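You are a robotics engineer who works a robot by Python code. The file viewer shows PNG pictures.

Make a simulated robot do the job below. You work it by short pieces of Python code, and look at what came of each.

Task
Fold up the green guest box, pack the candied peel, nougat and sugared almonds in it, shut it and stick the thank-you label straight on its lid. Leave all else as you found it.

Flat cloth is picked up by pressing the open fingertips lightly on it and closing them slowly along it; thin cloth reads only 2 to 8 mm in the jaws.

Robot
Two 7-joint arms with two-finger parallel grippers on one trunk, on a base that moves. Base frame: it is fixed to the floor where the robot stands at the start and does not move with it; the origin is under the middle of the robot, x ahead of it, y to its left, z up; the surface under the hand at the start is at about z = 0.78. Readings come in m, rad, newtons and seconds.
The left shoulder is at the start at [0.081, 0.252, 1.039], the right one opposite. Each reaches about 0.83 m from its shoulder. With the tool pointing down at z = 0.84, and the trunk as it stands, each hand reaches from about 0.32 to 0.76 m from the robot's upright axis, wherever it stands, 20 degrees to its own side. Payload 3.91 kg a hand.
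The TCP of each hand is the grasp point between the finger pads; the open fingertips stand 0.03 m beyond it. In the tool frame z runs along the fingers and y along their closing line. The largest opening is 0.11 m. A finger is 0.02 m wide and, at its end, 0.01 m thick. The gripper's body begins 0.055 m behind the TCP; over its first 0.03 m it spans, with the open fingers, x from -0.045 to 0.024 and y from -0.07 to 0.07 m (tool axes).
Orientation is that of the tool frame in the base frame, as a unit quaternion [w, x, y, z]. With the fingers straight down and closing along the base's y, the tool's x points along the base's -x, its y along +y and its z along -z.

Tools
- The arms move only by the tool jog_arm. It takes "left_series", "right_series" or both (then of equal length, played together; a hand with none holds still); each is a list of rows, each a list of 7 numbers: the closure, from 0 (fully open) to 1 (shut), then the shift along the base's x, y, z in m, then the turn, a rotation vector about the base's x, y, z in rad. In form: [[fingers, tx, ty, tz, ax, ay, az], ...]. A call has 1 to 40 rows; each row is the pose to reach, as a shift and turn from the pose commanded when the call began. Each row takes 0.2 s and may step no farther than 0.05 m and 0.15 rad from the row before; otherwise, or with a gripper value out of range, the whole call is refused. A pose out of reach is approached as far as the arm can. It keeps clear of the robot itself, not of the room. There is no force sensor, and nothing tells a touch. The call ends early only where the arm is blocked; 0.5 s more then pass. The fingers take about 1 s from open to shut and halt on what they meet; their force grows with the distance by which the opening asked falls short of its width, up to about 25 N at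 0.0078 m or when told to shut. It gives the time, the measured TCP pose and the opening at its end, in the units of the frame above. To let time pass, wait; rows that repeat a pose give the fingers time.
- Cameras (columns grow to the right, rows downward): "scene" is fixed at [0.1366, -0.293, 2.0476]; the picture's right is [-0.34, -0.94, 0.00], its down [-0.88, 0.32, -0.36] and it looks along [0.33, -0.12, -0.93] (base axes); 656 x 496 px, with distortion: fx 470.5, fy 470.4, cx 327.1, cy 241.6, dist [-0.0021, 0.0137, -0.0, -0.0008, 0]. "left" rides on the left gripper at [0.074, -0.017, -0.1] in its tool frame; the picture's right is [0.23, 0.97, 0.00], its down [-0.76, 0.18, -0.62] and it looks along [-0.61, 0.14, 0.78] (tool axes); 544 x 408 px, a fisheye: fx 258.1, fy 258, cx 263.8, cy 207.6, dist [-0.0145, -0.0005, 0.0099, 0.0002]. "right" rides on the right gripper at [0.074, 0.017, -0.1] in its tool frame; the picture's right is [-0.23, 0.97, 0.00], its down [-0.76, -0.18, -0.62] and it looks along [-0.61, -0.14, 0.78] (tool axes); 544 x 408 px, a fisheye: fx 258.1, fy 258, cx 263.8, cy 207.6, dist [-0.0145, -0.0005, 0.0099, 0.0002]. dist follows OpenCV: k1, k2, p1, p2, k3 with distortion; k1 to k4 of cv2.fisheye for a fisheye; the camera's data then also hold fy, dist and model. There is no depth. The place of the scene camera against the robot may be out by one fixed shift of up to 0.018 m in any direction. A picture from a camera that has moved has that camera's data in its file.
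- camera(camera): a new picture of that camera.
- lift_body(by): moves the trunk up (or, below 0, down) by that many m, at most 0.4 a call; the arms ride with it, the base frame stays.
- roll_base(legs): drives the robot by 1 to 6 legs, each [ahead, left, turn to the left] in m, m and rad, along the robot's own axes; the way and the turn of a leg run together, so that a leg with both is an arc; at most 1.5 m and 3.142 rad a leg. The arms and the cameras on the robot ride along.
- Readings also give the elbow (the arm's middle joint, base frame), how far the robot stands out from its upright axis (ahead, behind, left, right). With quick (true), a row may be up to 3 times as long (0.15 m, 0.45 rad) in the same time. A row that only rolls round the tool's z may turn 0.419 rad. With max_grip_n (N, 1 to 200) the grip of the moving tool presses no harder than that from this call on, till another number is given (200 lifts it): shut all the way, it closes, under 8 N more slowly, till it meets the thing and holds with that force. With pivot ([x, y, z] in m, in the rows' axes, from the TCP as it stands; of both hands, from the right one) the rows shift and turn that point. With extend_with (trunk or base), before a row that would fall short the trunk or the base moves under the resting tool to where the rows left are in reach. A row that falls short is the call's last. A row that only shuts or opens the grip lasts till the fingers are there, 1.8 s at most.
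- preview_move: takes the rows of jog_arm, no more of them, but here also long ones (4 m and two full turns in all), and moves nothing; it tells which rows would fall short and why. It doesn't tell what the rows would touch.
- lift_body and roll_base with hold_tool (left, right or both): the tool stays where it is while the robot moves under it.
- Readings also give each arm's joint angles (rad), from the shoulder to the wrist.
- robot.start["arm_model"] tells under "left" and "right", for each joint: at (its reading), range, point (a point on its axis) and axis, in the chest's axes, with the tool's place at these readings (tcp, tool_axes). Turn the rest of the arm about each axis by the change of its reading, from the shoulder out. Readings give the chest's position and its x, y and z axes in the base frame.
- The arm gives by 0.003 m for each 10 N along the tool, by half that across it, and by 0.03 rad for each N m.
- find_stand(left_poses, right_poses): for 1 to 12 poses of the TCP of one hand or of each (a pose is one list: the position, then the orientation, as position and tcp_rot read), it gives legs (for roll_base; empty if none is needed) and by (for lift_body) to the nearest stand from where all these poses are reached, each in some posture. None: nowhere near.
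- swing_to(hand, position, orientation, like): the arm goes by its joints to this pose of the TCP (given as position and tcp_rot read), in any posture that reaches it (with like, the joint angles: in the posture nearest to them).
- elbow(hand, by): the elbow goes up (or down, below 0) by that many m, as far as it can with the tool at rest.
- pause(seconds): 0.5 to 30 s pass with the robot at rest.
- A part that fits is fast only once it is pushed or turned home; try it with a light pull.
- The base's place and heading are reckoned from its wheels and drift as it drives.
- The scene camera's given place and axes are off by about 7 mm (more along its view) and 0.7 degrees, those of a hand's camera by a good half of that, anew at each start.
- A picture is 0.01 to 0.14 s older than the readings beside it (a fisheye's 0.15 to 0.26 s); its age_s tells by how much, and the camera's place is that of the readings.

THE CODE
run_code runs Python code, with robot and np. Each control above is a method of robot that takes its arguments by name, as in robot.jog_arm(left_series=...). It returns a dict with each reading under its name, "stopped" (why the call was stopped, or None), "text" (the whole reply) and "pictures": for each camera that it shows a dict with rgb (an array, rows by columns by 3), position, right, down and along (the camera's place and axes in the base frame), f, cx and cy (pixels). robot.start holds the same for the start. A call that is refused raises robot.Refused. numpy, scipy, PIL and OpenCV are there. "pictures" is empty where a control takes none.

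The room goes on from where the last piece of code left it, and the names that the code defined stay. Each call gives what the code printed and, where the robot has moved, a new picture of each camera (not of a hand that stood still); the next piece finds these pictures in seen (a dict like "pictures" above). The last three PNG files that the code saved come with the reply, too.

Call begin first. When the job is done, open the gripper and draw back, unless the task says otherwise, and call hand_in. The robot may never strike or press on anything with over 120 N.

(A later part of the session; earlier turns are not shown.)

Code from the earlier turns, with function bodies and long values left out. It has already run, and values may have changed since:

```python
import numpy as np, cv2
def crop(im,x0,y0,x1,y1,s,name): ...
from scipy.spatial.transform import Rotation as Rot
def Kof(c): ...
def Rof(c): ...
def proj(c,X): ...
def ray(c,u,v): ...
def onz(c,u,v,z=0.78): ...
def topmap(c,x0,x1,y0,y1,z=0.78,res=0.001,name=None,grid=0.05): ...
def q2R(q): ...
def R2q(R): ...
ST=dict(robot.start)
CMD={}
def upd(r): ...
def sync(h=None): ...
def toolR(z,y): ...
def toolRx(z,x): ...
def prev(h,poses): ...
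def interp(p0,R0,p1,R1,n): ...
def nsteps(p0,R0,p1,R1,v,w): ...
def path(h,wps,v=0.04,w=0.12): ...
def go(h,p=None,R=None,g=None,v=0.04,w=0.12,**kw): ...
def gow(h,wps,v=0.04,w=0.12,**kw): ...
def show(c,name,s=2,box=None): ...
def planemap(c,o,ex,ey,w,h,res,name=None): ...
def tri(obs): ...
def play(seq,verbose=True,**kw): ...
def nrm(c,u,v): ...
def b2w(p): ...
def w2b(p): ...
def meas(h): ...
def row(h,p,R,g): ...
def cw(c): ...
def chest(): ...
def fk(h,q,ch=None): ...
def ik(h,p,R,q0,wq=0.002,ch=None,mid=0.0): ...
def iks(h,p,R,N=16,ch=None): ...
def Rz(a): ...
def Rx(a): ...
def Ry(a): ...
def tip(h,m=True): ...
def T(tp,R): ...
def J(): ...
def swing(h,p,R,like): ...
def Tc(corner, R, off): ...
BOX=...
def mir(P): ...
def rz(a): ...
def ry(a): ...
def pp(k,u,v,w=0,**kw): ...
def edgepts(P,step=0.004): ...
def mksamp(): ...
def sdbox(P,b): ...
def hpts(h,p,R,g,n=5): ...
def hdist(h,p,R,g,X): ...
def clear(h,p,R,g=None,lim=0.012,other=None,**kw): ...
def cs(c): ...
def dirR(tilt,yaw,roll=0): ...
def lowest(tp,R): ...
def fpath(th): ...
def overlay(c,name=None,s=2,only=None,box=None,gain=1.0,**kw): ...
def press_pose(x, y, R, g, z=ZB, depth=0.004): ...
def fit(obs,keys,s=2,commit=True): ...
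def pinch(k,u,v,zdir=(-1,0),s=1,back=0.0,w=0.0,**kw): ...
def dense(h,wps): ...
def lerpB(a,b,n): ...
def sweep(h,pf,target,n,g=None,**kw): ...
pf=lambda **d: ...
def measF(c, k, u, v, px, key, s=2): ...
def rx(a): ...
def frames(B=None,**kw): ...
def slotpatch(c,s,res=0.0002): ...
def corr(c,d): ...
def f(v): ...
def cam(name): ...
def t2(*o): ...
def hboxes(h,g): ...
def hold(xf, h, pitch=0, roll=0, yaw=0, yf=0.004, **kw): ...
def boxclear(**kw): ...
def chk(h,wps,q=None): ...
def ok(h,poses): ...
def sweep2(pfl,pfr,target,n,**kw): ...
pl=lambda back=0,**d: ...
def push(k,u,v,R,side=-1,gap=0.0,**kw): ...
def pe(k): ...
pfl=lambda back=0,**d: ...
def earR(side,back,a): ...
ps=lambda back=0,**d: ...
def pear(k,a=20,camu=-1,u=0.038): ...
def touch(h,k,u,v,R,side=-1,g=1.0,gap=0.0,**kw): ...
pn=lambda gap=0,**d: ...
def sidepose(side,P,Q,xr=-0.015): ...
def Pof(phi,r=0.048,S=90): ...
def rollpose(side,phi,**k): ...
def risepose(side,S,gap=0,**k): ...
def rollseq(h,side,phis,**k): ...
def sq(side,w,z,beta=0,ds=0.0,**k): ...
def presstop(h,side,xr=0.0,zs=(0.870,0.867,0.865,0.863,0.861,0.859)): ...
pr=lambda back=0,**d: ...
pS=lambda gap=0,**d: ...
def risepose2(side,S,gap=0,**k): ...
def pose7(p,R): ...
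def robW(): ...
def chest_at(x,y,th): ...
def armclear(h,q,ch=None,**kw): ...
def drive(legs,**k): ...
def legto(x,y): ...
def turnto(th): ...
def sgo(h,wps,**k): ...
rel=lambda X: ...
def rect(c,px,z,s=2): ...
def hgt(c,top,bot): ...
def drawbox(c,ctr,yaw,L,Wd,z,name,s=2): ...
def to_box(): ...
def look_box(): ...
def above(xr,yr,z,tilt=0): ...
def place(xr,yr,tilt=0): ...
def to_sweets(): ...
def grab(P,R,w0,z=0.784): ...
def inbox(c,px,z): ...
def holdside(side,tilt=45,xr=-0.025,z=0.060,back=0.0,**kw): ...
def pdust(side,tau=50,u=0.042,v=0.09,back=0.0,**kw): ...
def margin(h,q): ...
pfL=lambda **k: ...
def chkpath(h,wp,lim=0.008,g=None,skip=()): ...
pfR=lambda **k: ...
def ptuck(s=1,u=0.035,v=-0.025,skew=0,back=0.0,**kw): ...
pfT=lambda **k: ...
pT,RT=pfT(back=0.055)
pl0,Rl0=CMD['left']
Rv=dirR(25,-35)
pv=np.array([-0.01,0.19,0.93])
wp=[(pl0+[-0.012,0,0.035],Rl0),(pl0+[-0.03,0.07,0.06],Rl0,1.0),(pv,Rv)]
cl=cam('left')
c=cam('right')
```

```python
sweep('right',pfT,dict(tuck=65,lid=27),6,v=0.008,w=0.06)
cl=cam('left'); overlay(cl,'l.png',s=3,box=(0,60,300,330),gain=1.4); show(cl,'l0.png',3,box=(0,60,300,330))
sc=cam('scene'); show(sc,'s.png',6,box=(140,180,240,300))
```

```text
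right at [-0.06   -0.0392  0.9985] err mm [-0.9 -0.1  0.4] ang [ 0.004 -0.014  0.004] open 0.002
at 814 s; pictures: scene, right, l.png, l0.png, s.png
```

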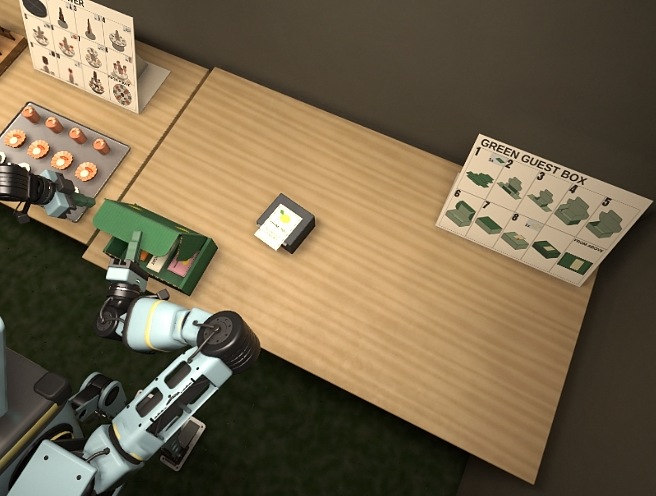

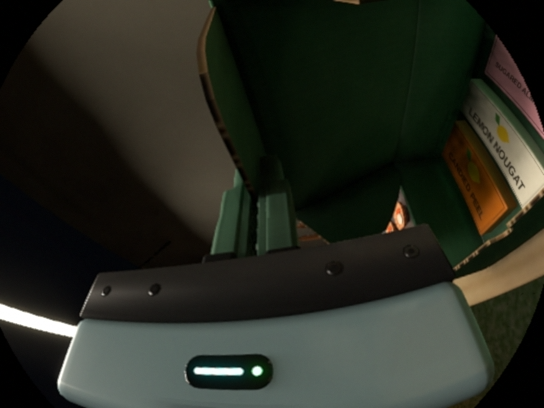

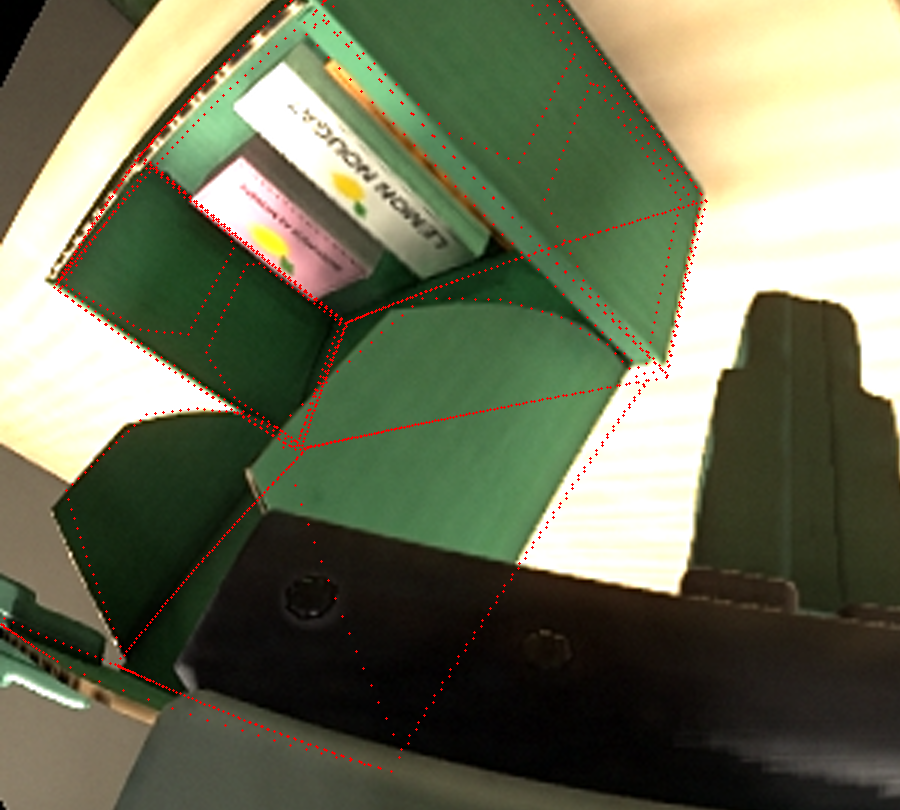

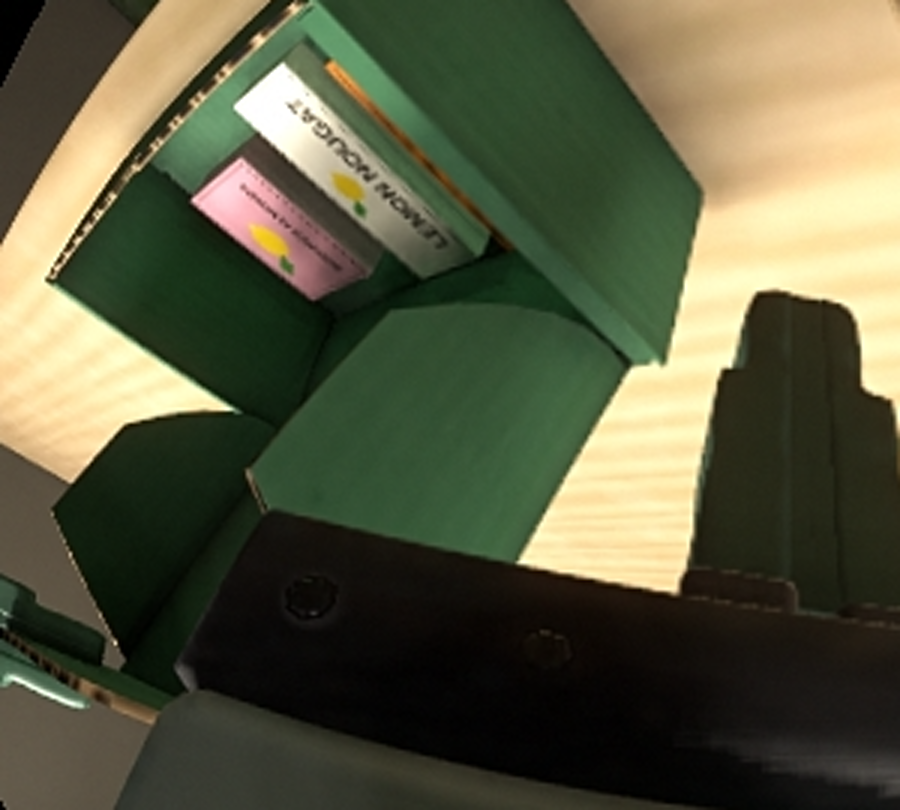

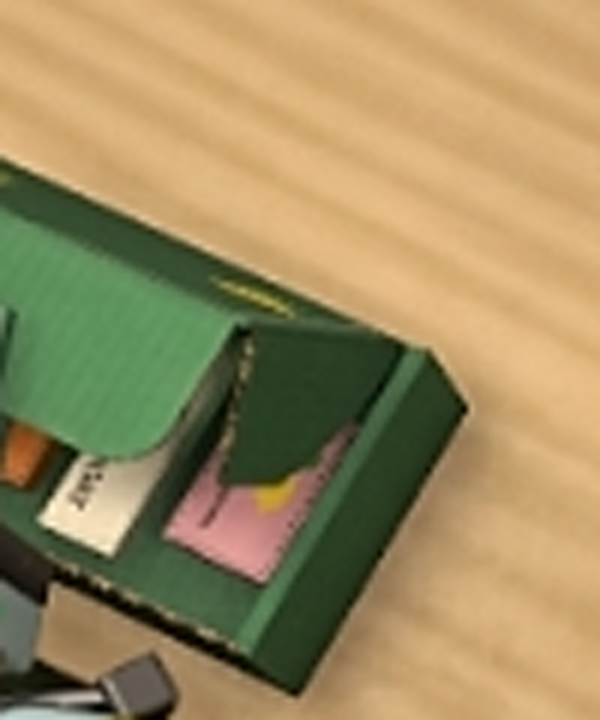

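```python
obs=[(cl,'base',(0.078,0.1214,0.0814),(665,543)),(cl,'base',(0.078,0.1214,-0.0014),(703,372)),(cl,'base',(-0.078,-0.1214,0.0814),(47,462)),
(cl,'DL',(0.069,-0.118),(250,653)),(cl,'DL',(0.069,-0.065),(388,490)),(cl,'DR',(0.069,0.118),(52,692)),(cl,'DR',(0.069,0.065),(125,605)),(cl,'DR',(0,0.146),(118,826))]
kw=fit(obs,['x','y','yaw','pitch','lid','DL','DR'],s=3,commit=False)
overlay(cl,'l.png',s=2,gain=1.4,**kw)
kw=fit(obs,['x','y','yaw','lid','DL','DR'],s=3,commit=False)
```

```text
{'x': -0.0191, 'y': -0.0122, 'yaw': -0.414, 'pitch': 0.5592, 'lid': 24.1605, 'DL': 101.983, 'DR': 71.5237} res px [-0.6  1.8  0.4 -1.6 -2.8 -0.5  0.7 -3.8 -0.4  3.1 -0.3 -1.5 -0.4  1.2  1.7  4.9]
{'x': -0.0186, 'y': -0.0121, 'yaw': -0.2218, 'lid': 23.6086, 'DL': 100.7261, 'DR': 73.7989} res px [-0.7  2.   0.6 -1.2 -2.5 -0.9  0.3 -3.7 -0.2  2.8 -0.4 -1.5 -0.3  1.1  1.6  5.5]
at 814 s; pictures: l.png
```

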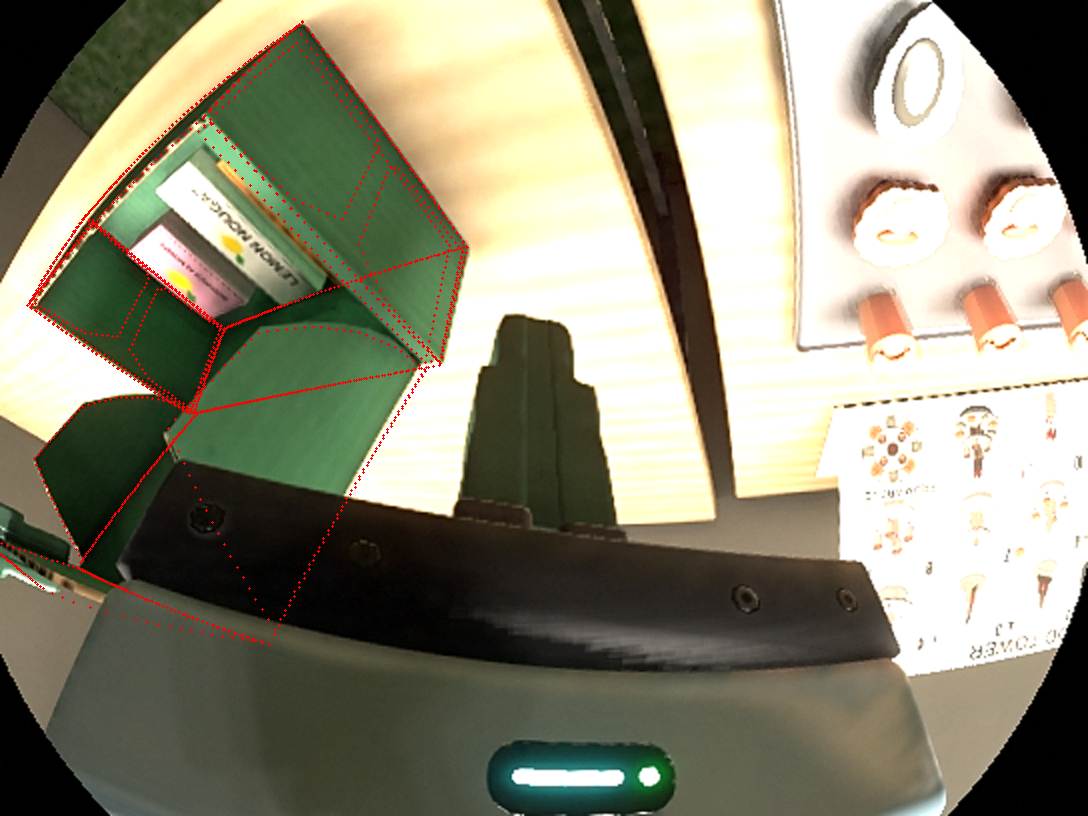

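```python
cl1=cl
wp=[([0.05,0.21,0.95],dirR(35,-75))]
chkpath('left',wp,lim=0.02); sgo('left',wp,v=0.02)
cl2=cam('left'); overlay(cl2,'l.png',s=2,gain=1.3,**{**kw,'DR':91})
overlay(sc,'s.png',s=6,box=(85,180,235,310),gain=1.3,**{**kw,'DR':91})
c=cam('right'); overlay(c,'a.png',s=2,gain=2.0,**{**kw,'DR':91})
```

```text
left at [0.0511 0.2108 0.9526] err mm [1.1 0.8 2.6] ang [-0.005  0.003 -0.004] open 0.0002
at 816 s; pictures: scene, left, l.png, s.png, a.png
```

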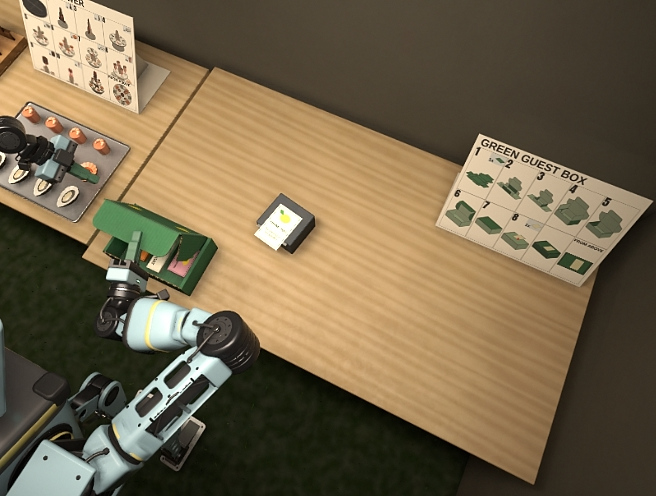

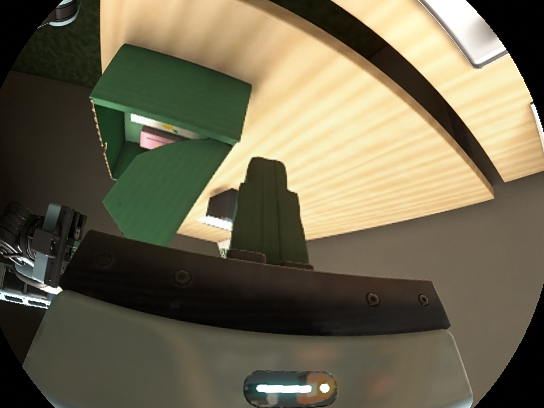

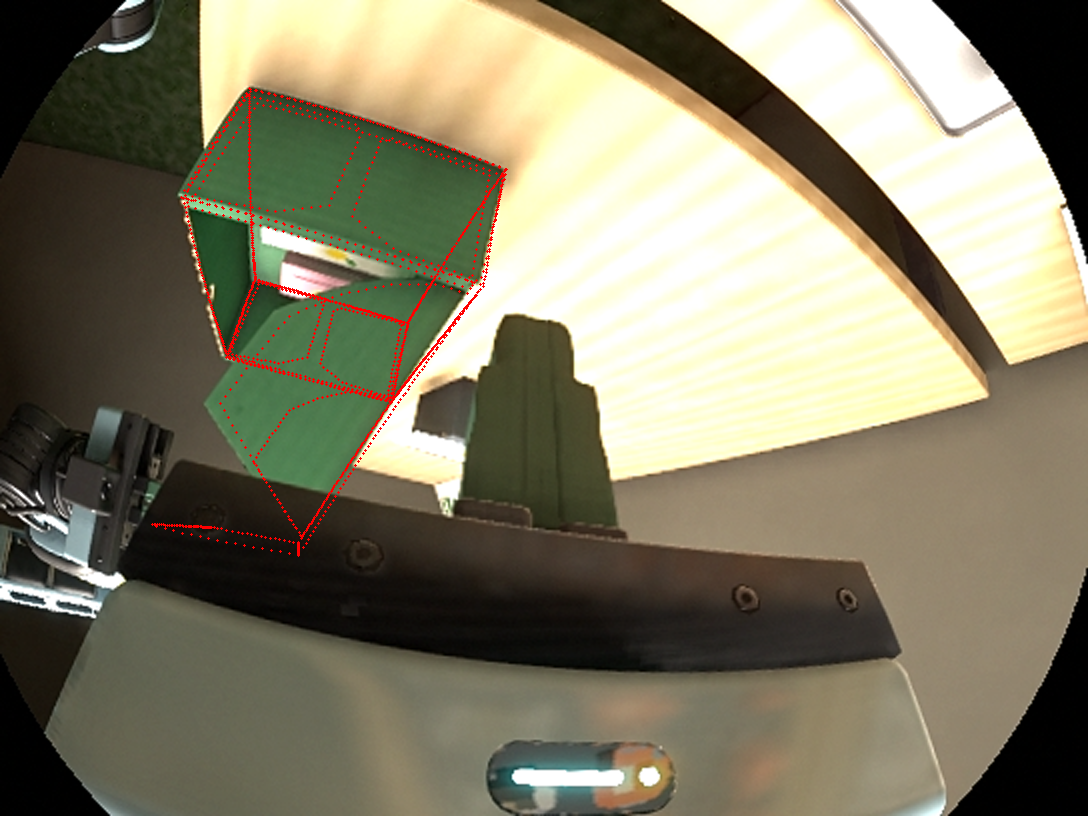

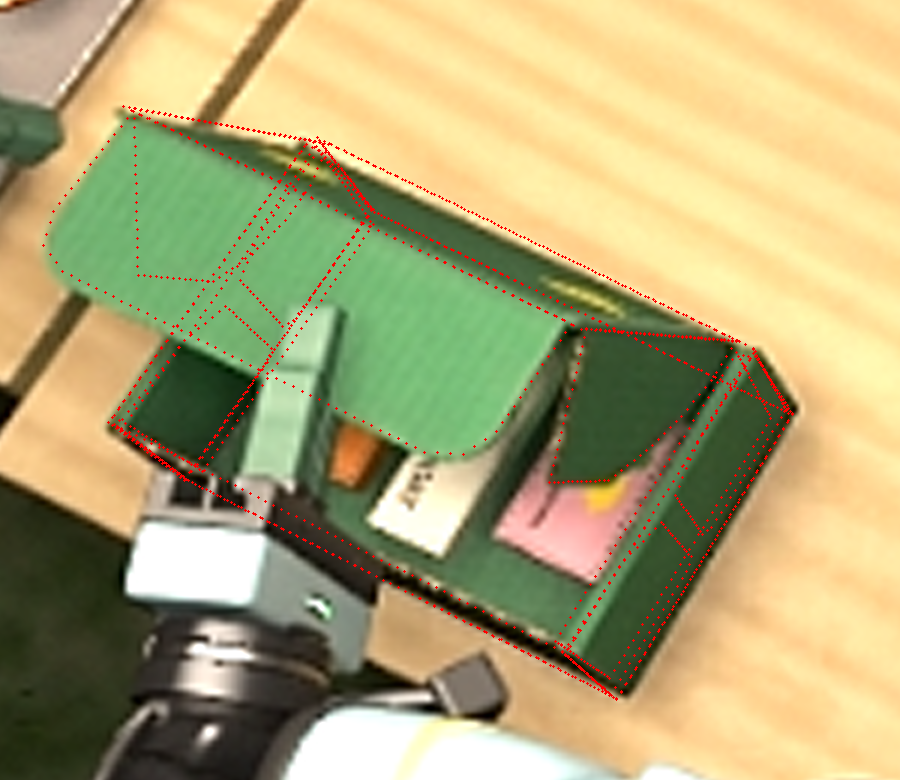

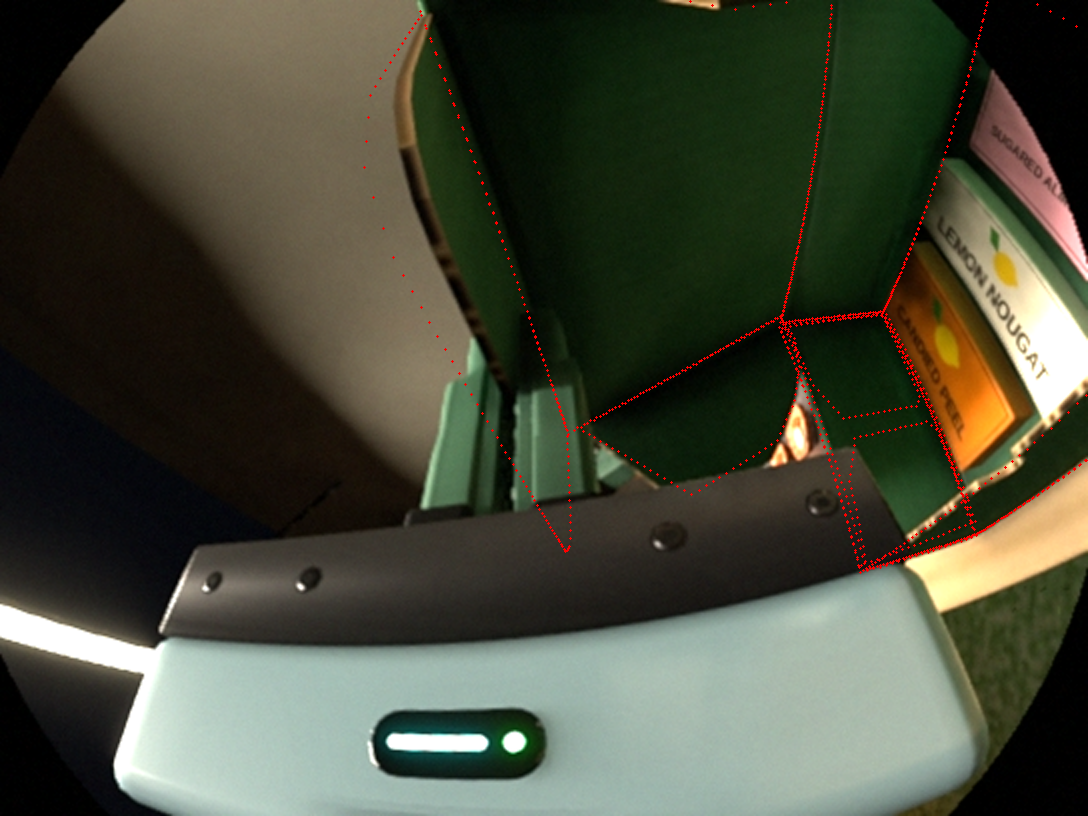

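```python
o1=[(c_,k,uv,((px[0]+.5)/3*2-.5,(px[1]+.5)/3*2-.5)) for c_,k,uv,px in obs]
o2=[(cl2,'base',(-0.078,0.1214,-0.0014),(250,87)),(cl2,'base',(0.078,0.1214,-0.0014),(503,170)),(cl2,'base',(0.078,0.1214,0.0814),(481,286)),(cl2,'base',(-0.078,0.1214,0.0814),(179,196)),
(cl2,'DL',(0.069,-0.118),(205,403)),(cl2,'DL',(0.069,-0.065),(274,309)),(cl2,'DL',(0,-0.002),(463,293))]
BOX['DR']=91
kw=fit(o1+o2,['x','y','yaw','K','lid','DL'],s=2,commit=False)
overlay(cl2,'l.png',s=3,box=(50,20,300,270),gain=1.3,**kw); overlay(cl1,'l0.png',s=3,box=(0,60,300,330),gain=1.3,**kw)
```

```text
{'x': -0.018, 'y': -0.0131, 'yaw': 0.0495, 'K': 92.7581, 'lid': 16.4337, 'DL': 91.9058} res px [-1.3  2.2  0.1 -1.  -2.  -0.1 -0.3 -1.9  0.3 -0.9 -1.3 -1.  -0.9 -1.2  1.3  7.   0.  -0.1  1.9 -1.6 -0.4 -0.   0.2  1.6  0.9  0.6  0.6  0.7  0.2
 -0.7]
at 816 s; pictures: l.png, l0.png
```

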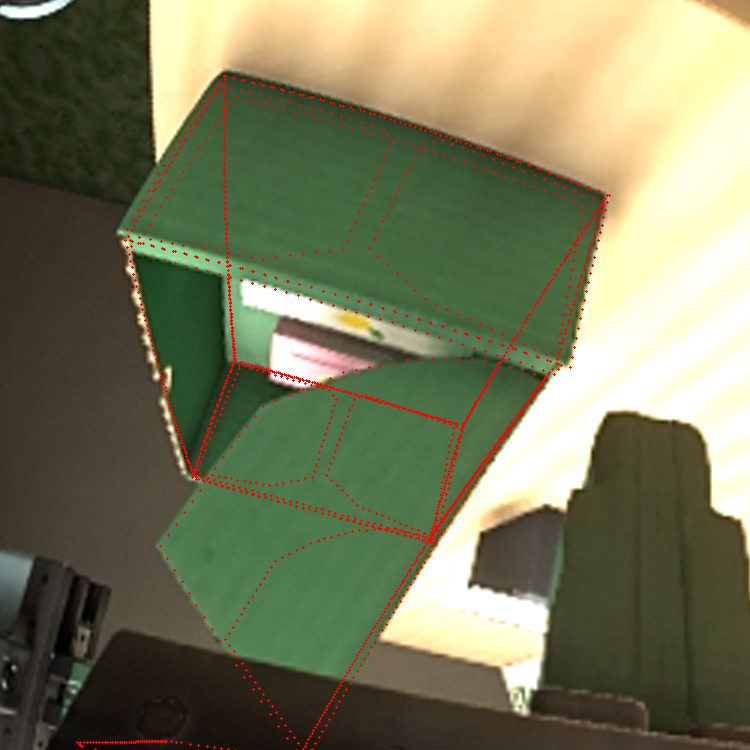

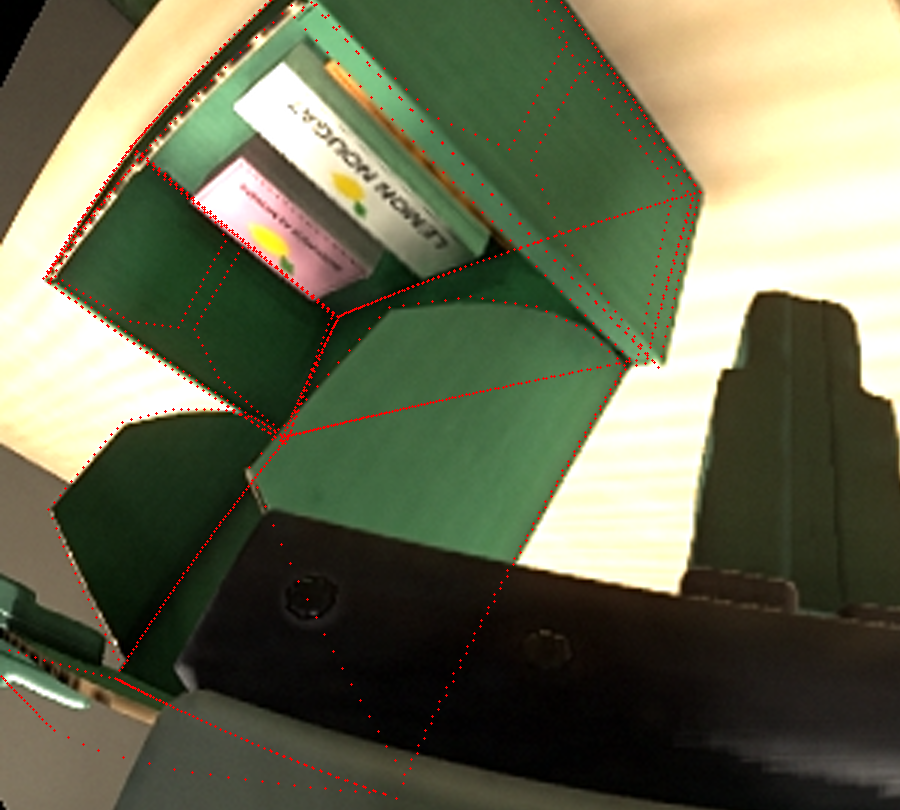

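```python
BOX.update(kw); BOX['tuck']=180-BOX['K']-BOX['lid']
def attach(h,panel):
    o,Rk=frames()[panel]; p,R=CMD[h]; Rk=Rot.from_matrix(Rk); gp=Rk.inv().apply(p-o); gR=Rk.inv()*R
    print('tip in panel',Rk.inv().apply(p+R.apply([0,0,0.03])-o))
    def pf(back=0.0,**k):
        o,Rk=frames(**k)[panel]; Rk=Rot.from_matrix(Rk); R=Rk*gR; return o+Rk.apply(gp)-back*R.apply([0,0,1]),R
    return pf
pfT=attach('right','tuck')
tg=dict(lid=35,tuck=67)
print(clear('right',*pfT(**tg),lim=0.03,**tg)); assert ok('right',[pfT(lid=25,tuck=69),pfT(**tg)])
sweep('right',pfT,tg,8,v=0.008,w=0.06); print(ST['right_joint angles'],b2w(ST['right_elbow']))
cl2=cam('left'); overlay(cl2,'l.png',s=3,box=(20,20,300,270),gain=1.3)
sc=cam('scene'); overlay(sc,'s.png',s=6,box=(85,180,235,310),gain=1.3)
```

```text
tip in panel [ 0.0367 -0.0156  0.0058]
{'tuck': (-7.0, 'root-')}
right at [-0.0976 -0.04    0.959 ] err mm [ 1.  -0.8  0.6] ang [ 0.003 -0.017  0.004] open 0.002
[1.778, 0.38, -2.126, 2.18, -0.841, -1.689, 0.241] [-0.1793 -0.374   1.0332]
at 818 s; pictures: scene, right, l.png, s.png
```

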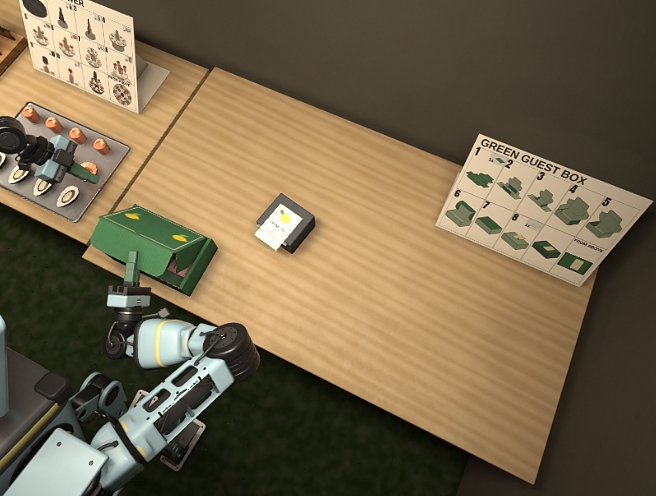

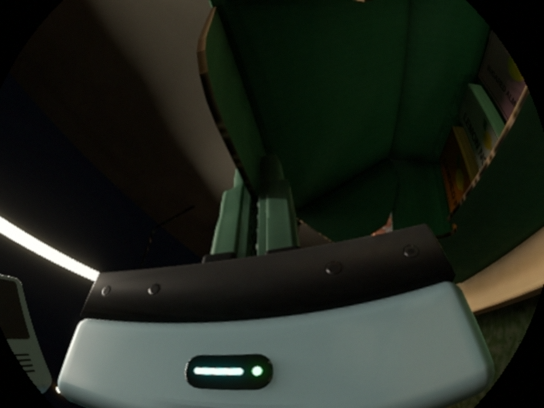

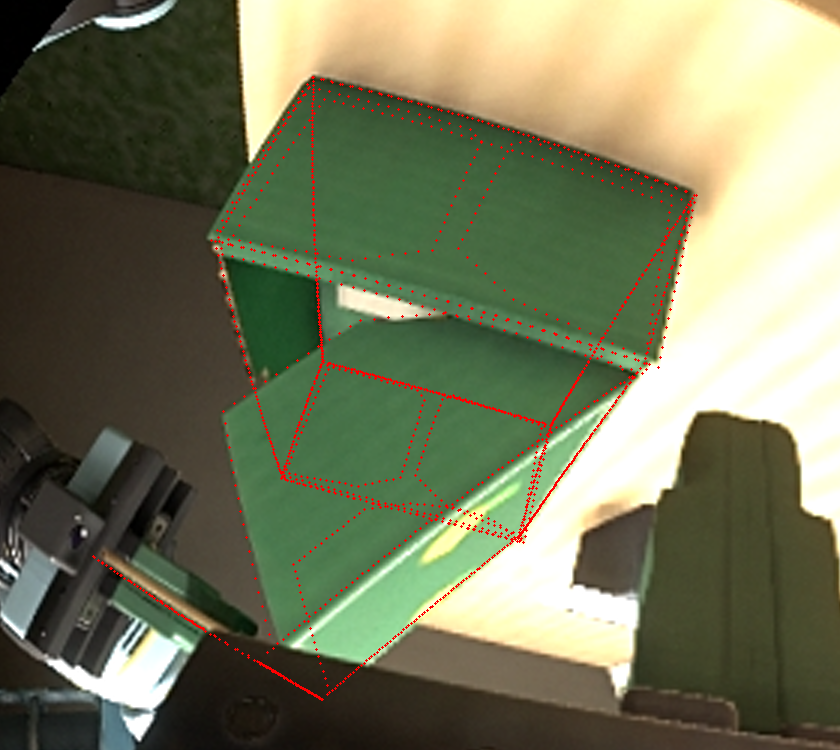

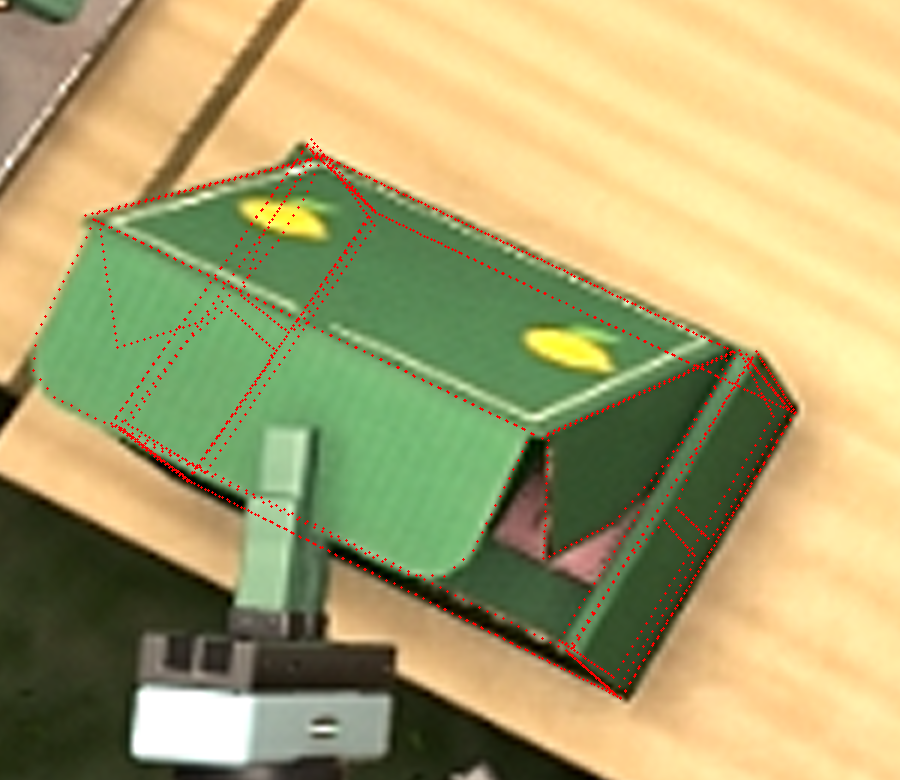

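```python
RL_=Ry(12)*dirR(35,-90)
def plid(u=0.06,v=0.02,gap=0.0,R=RL_,**k): return touch('left','lid',u,v,R,side=-1,g=1.0,gap=gap,**k)
def straddle(v=0.0,up=0.054,ov=0.013,back=0.0,dq=0.0,dp=0.0,**k):
    B={**BOX,**k}; th=np.radians(B['tuck']); o,Rk=frames(**k)['tuck']
    P=np.array([up,-0.0014-dp]); uq=min(-0.0014/np.sin(th)-ov/np.tan(th),-0.0014+ov*(ov+0.0014)/(up+0.001))-dq; Q=np.array([uq,ov])
    Wp=lambda a:o+Rk@np.array([a[0],v,a[1]]); Pw,Qw=Wp(P),Wp(Q); w=np.linalg.norm(Pw-Qw); y=(Pw-Qw)/w; x=-Rk[:,1]
    R=Rot.from_matrix(np.array([x,y,np.cross(x,y)]).T)
    return T((Pw+Qw)/2,R)-back*R.apply([0,0,1]),R,float(1-w/0.11)
st0=dict(lid=42,tuck=66)
pl=plid(**st0); print('left on lid',clear('left',*pl,1.0,lim=0.03,**st0),clear('left',*pl,1.0,lim=0.0,other=(*pfT(lid=42,tuck=60),1.0),**st0)); chk('left',[pl])
def pback(v=0.02,z=0.055,gap=0.0,R=RL_,**k): return touch('left','K',z,v,R,side=-1,g=1.0,gap=gap,**k)
pb=pback(**st0); print('backstop',pb[0],clear('left',*pb,1.0,lim=0.03,**st0)); chk('left',[pb])
q=np.array([2.0,0.5,-1.5,1.9,1.2,-1.5,-0.2])
for st in (st0,dict(lid=47,tuck=85),dict(lid=53,tuck=110),dict(lid=61,tuck=110),dict(lid=65,tuck=110)):
    p,R,g=straddle(**st); q,e,a,pts=ik('right',p,R,q,mid=0.004)
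    tt=pp('tuck',0.072,0,-0.0014,**st)-pp('F',0.079,0,0.0014)
    print(st,np.round(R.apply([0,0,1]),2),round(0.11*(1-g),4),np.round(q,2),round(e,3),clear('right',p,R,g,lim=0.02,other=(*pb,1.0),**st),clear('right',p,R,g,lim=0.0,other=(*pl,1.0),**st).get('left'),'tip vs wall',np.round(tt*1000,1))
```

```text
left on lid {'lid': (0.3, 'tip-'), 'tuck': (28.7, 'body')} {}
[ 2.09  0.43 -1.79  1.28  2.28 -1.1  -0.86] 0.0 0.0 elb [-0.16  0.34  1.14] wr [0.06 0.13 1.09]
backstop [0.0736 0.0242 0.8609] {'K': (0.3, 'tip-'), 'lid': (2.7, 'root-'), 'DL': (20.5, 'body')}
[ 1.93  0.25 -1.77  0.87  2.29 -1.17 -1.1 ] 0.0 0.0 elb [-0.15  0.28  1.09] wr [0.11 0.13 1.01]
{'lid': 42, 'tuck': 66} [ 0.13  0.   -0.99] 0.063 [ 2.17  0.21 -1.6   1.71  1.57 -1.54 -0.08] 0.0 {'lid': (0.6, 'tip-'), 'tuck': (0.6, 'tip+')} None tip vs wall [-25.   -0.   83.6]
{'lid': 47, 'tuck': 85} [ 0.51  0.   -0.86] 0.0583 [ 2.21  0.21 -1.74  2.    1.14 -1.51  0.26] 0.0 {'lid': (0.5, 'tip-'), 'tuck': (0.7, 'tip+')} None tip vs wall [-18.3  -0.   48.4]
{'lid': 53, 'tuck': 110} [ 0.87  0.   -0.5 ] 0.054 [ 2.13  0.07 -1.99  2.15  0.53 -1.77  0.61] 0.0 {'lid': (0.3, 'tip-'), 'tuck': (0.3, 'tip-')} None tip vs wall [ 5.1  0.  16. ]
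{'lid': 61, 'tuck': 110} [ 0.93  0.   -0.37] 0.054 [ 1.97  0.06 -2.03  2.13  0.25 -1.93  0.56] 0.0 {'F': (4.2, 'tip+'), 'lid': (0.3, 'tip-'), 'tuck': (0.3, 'tip-')} None tip vs wall [ 4.2  0.  -4.3]
{'lid': 65, 'tuck': 110} [ 0.95  0.   -0.3 ] 0.054 [ 1.84  0.08 -2.01  2.11  0.06 -1.98  0.47] 0.0 {'F': (-5.7, 'tip+'), 'lid': (0.3, 'tip-'), 'tuck': (0.3, 'tip-')} None tip vs wall [  4.9   0.  -14.4]
at 818 s; pictures: none, as the robot has not moved
```

```python
tg=dict(lid=42,tuck=61)
assert ok('right',[pfT(**tg)])
sweep('right',pfT,tg,4,v=0.008,w=0.06)
BOX['x']-=0.001
pl=plid(gap=0.006)
wp=[([0.06,0.16,1.0],RL_),(pl[0]+[0.015,0.02,0.03],RL_),pl]
chkpath('left',wp,lim=0.005); sgo('left',wp,v=0.02)
cl=cam('left'); overlay(cl,'l.png',s=2,gain=1.3)
```

```text
right at [-0.1123 -0.0395  0.9468] err mm [-0.2 -0.4  1.7] ang [ 0.004 -0.01   0.003] open 0.002
left at [0.0309 0.0237 0.9406] err mm [ 1.3 -0.5  1.7] ang [-0.     0.001  0.004] open 0.0002
at 822 s; pictures: scene, right, left, l.png
```

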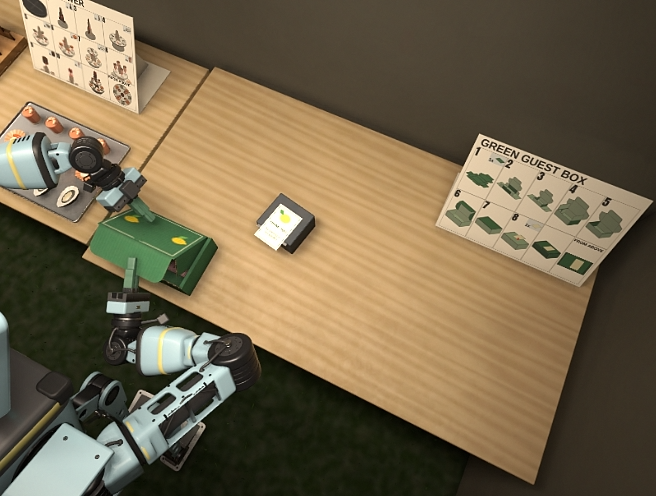

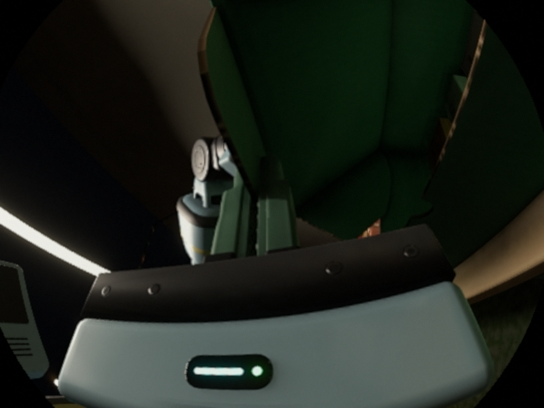

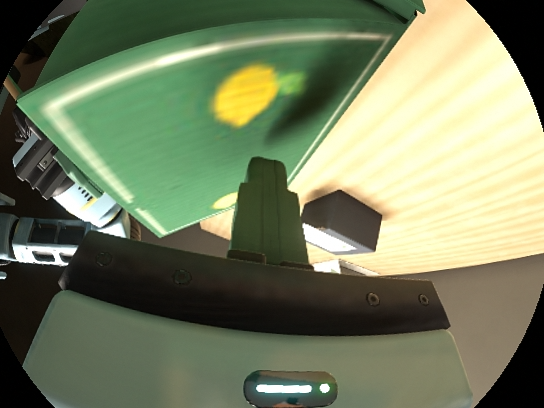

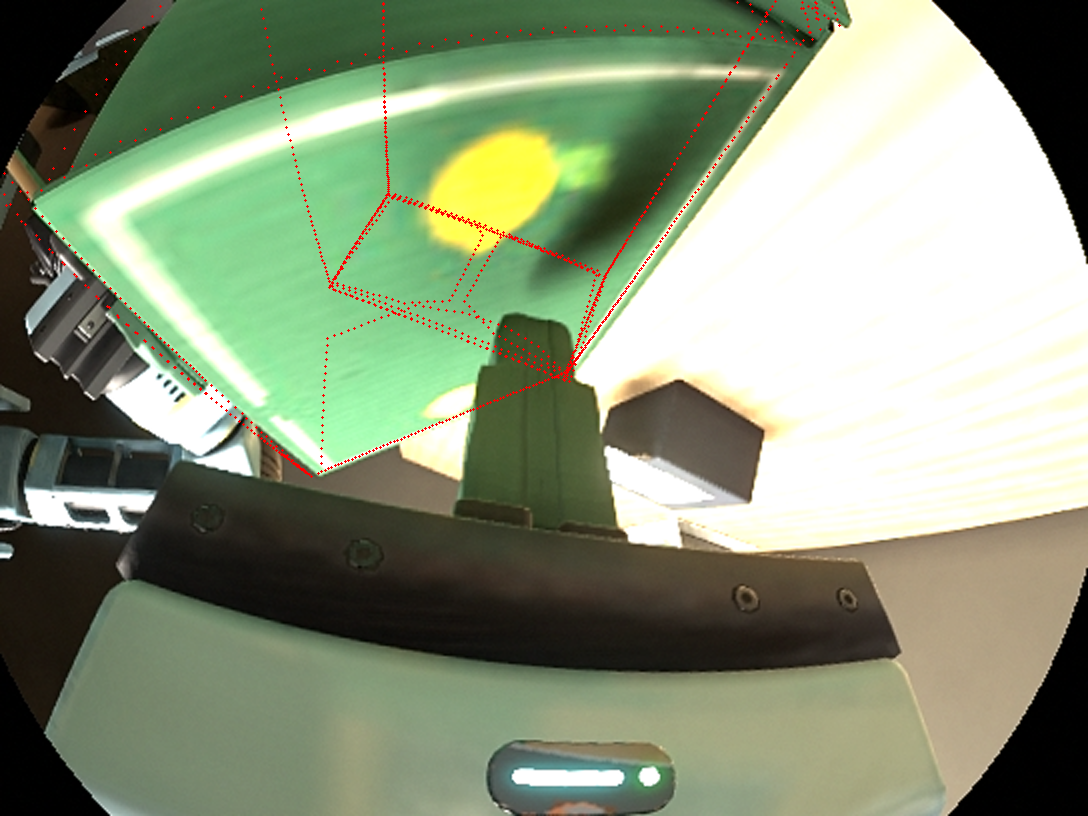

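```python
gow('left',[plid(gap=-0.002)],v=0.003)
play({'right':[(*CMD['right'],1-0.012/0.11)]*2}); play({'right':[(*CMD['right'],1-0.045/0.11)]*3})
cl=cam('left'); overlay(cl,'l.png',s=2,gain=1.3); c=cam('right'); overlay(c,'a.png',s=2,gain=1.8)
```

```text
left at [0.0252 0.0254 0.9353] err mm [1.3 1.2 2. ] ang [-0.     0.002  0.001] open 0.0002
right at [-0.1123 -0.0402  0.9445] err mm [-0.2 -1.1 -0.6] ang [ 0.003  0.002 -0.   ] open 0.0126
right at [-0.1123 -0.0402  0.9446] err mm [-0.2 -1.1 -0.5] ang [ 0.003  0.002 -0.   ] open 0.0454
at 825 s; pictures: scene, right, left, l.png, a.png
```

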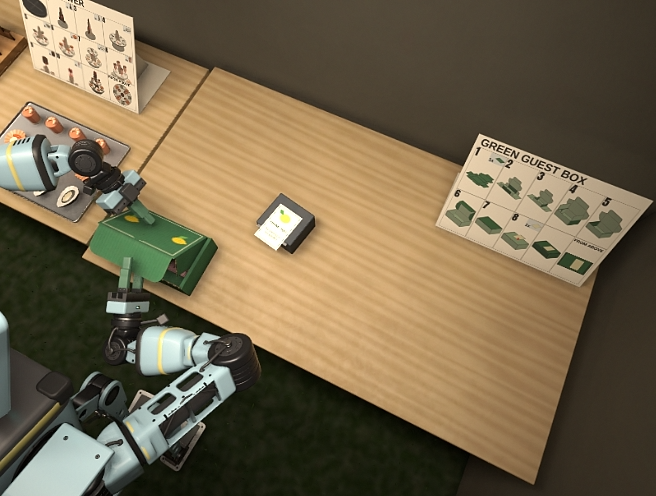

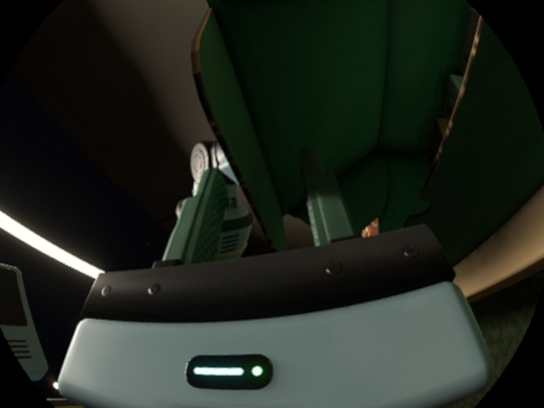

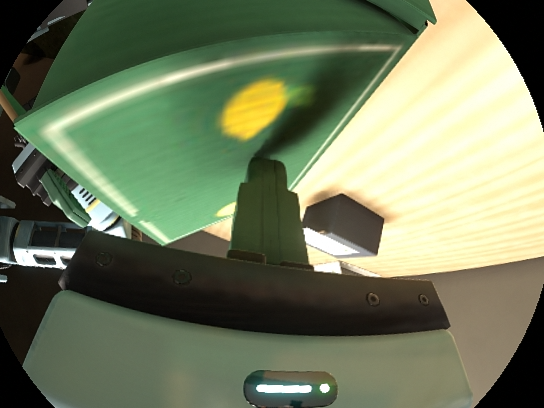

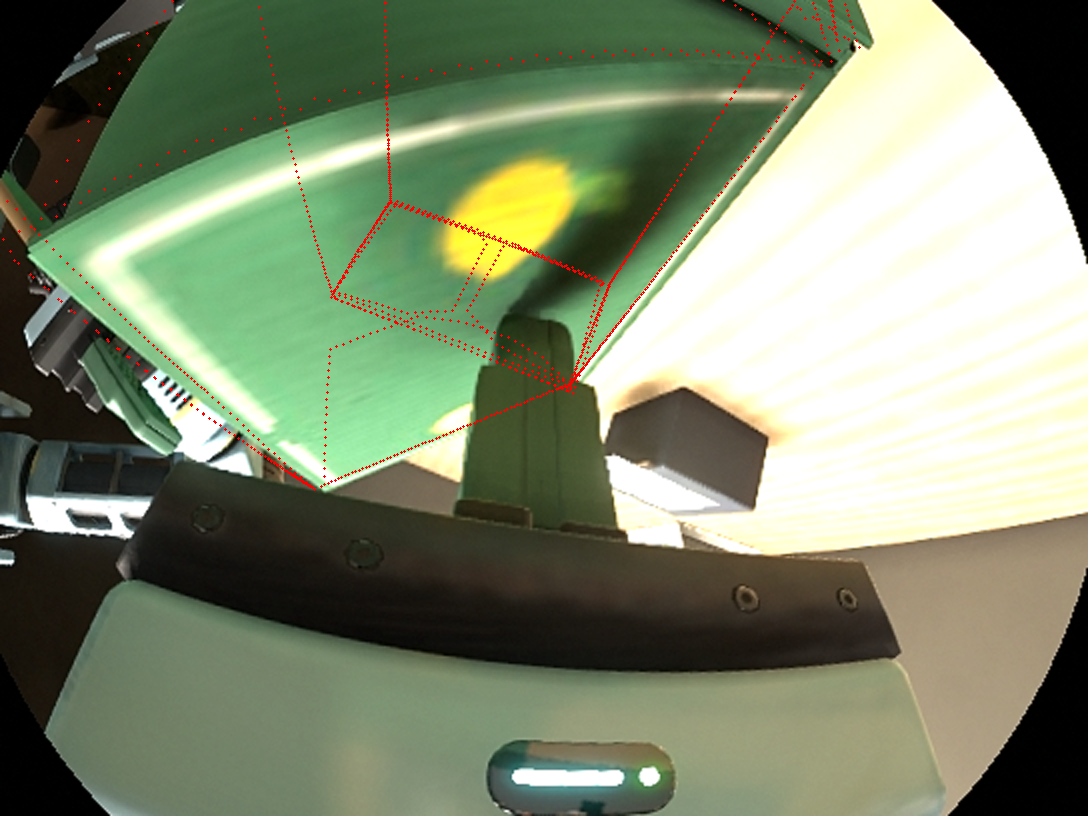

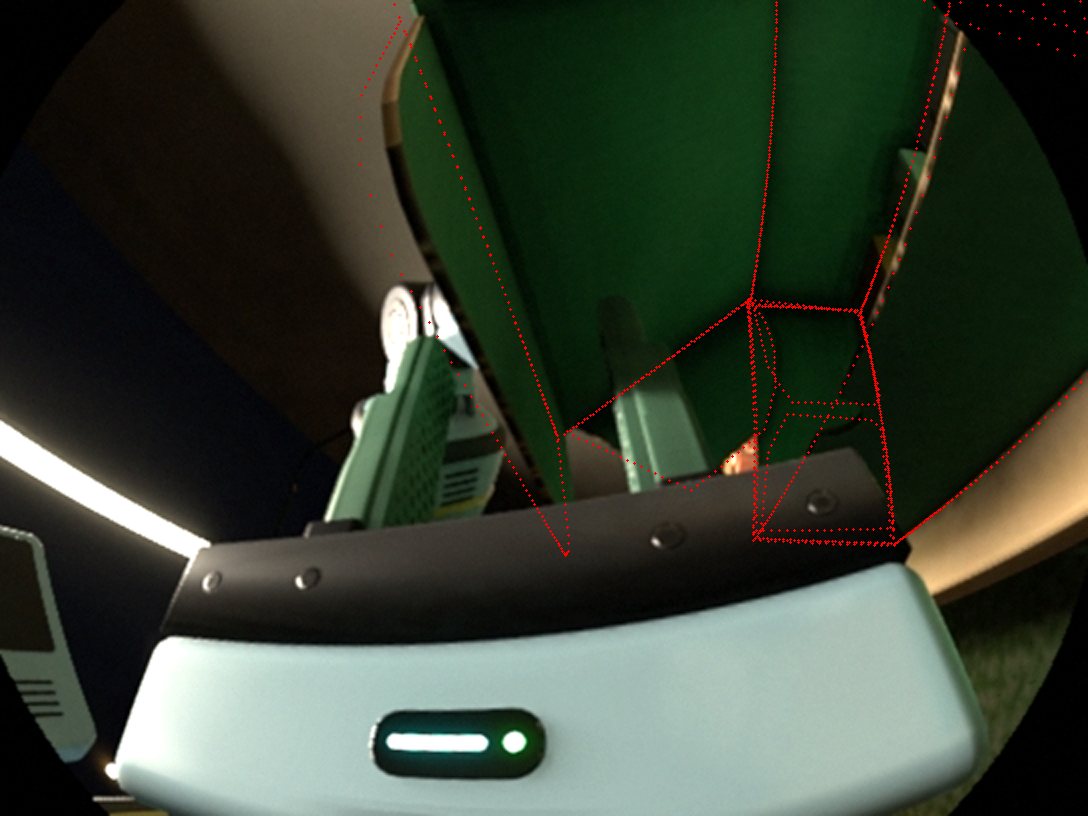

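```python
p0,R0=CMD['right']
wp=[(p0-0.055*R0.apply([0,0,1]),R0),([-0.17,-0.12,0.98],Ry(-60)*dirR(15,90)),([-0.07,-0.19,0.97],dirR(45,85),1-0.075/0.11)]
chkpath('right',wp,lim=0.008); sgo('right',wp,v=0.03)
c=cam('right'); overlay(c,'a.png',s=3,box=(120,0,480,290),gain=1.6); show(c,'a0.png',3,box=(120,0,480,290))
```

```text
right hand would fall short: row 2, 3 (row 2: joint 4 at its end (1 is at the shoulder); short by 0.048 m and 0.471 rad; another posture of the arm reaches the last pose; with extend_with the robot looks for a place from which the rows are in reach)
Traceback (most recent call last):
  File "code170", line 3, in <module>
    chkpath('right',wp,lim=0.008); sgo('right',wp,v=0.03)
                                   ~~~^^^^^^^^^^^^^^^^^^^
  File "code120", line 5, in sgo
    if not ok(h,full): raise RuntimeError('preview failed')
                       ^^^^^^^^^^^^^^^^^^^^^^^^^^^^^^^^^^^^
RuntimeError: preview failed
at 825 s; pictures: scene
```

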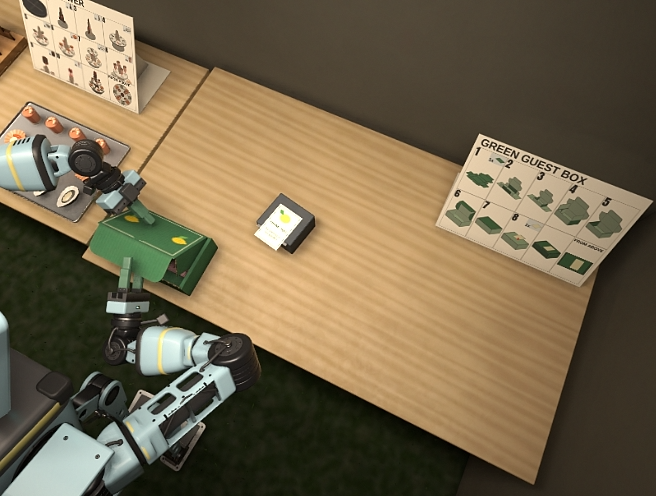

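```python
wp=[(p0-0.052*R0.apply([0,0,1]),R0),(p0-0.052*R0.apply([0,0,1])+[0.012,0,0.075],Ry(-80)*dirR(15,90)),([-0.09,-0.07,1.04],Ry(-35)*dirR(20,90)),([-0.07,-0.16,1.01],dirR(35,85),1-0.075/0.11),([-0.07,-0.19,0.96],dirR(45,85))]
chkpath('right',wp,lim=0.008); sgo('right',wp,v=0.03)
c=cam('right'); overlay(c,'a.png',s=3,box=(120,0,480,290),gain=1.6); show(c,'a0.png',3,box=(120,0,480,290))
```

```text
[-0.153 -0.057  0.969] {'tuck': (-0.9, 'tip+')}
[-0.151 -0.057  0.982] {'tuck': (-1.3, 'tip+')}
right hand would fall short: row 2, 3, 4, 5 (row 2: joint 4 at its end (1 is at the shoulder); short by 0.016 m and 0.087 rad; another posture of the arm reaches the last pose; with extend_with the robot looks for a place from which the rows are in reach)
Traceback (most recent call last):
  File "code171", line 2, in <module>
    chkpath('right',wp,lim=0.008); sgo('right',wp,v=0.03)
                                   ~~~^^^^^^^^^^^^^^^^^^^
  File "code120", line 5, in sgo
    if not ok(h,full): raise RuntimeError('preview failed')
                       ^^^^^^^^^^^^^^^^^^^^^^^^^^^^^^^^^^^^
RuntimeError: preview failed
at 825 s; pictures: scene
```

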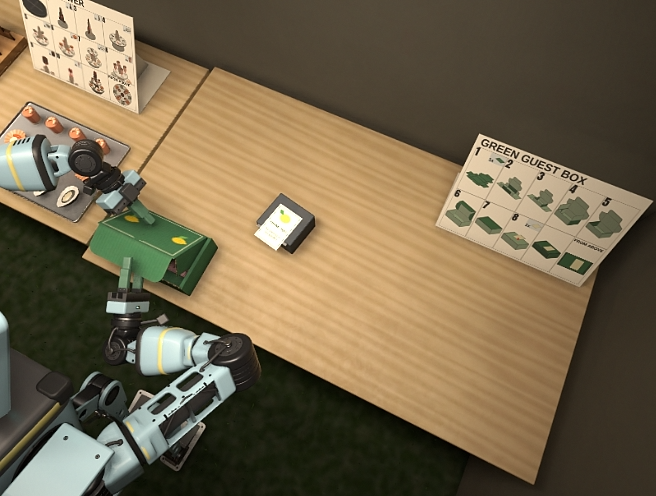

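```python
def simpath(h,wp,lim=0.008,q=None,show_=False):
    q=np.array(ST[h+'_joint angles'] if q is None else q); worst=9; 
    for a,b,c_ in path(h,wp,0.03,0.12):
        q,e,an,pts=ik(h,a,b,q,mid=0.003); m=margin(h,q); worst=min(worst,m)
        r=clear(h,a,b,c_,lim=lim)
        if r or e>0.002 or m<0.08 or show_: print(np.round(a,3),np.round(q,2),round(e,3),r)
    print('worst joint margin',worst)
R1=Ry(-100)*dirR(10,90); R2=Ry(-72)*dirR(5,90); R3=Ry(-35)*dirR(10,90)
wp=[(p0-0.052*R0.apply([0,0,1]),R0),(T([-0.138,0.0,0.95],R1),R1,0.92),(T([-0.135,0.01,1.0],R2),R2),(T([-0.09,-0.02,1.01],R3),R3),([-0.07,-0.15,1.03],dirR(35,85),1-0.075/0.11),([-0.07,-0.19,0.96],dirR(45,85))]
simpath('right',wp); print(ok('right',[w[:2] for w in wp]))
```

```text
[-0.135 -0.009  1.022] [ 0.85 -0.35 -0.84  2.33 -0.58 -1.98 -1.2 ] 0.0 {}
[-0.126 -0.014  1.026] [ 0.85 -0.37 -0.76  2.32 -0.51 -1.98 -1.23] 0.005 {}
[-0.116 -0.02   1.03 ] [ 0.87 -0.37 -0.68  2.31 -0.42 -1.98 -1.23] 0.01 {}
[-0.107 -0.025  1.034] [ 0.89 -0.37 -0.61  2.29 -0.34 -1.98 -1.23] 0.015 {}
[-0.102 -0.043  1.034] [ 0.88 -0.37 -0.51  2.32 -0.24 -1.98 -1.23] 0.018 {}
[-0.096 -0.061  1.033] [ 0.88 -0.37 -0.41  2.33 -0.13 -1.98 -1.22] 0.021 {}
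[-0.091 -0.079  1.032] [ 0.88 -0.37 -0.3   2.34 -0.01 -1.98 -1.21] 0.024 {}
worst joint margin 0.03
right hand would fall short: row 4, 5, 6 (row 4: the arm would meet the robot's body; short by 0.038 m and 0.367 rad; another posture of the arm reaches the last pose; with extend_with the robot looks for a place from which the rows are in reach)
False
at 825 s; pictures: scene
```

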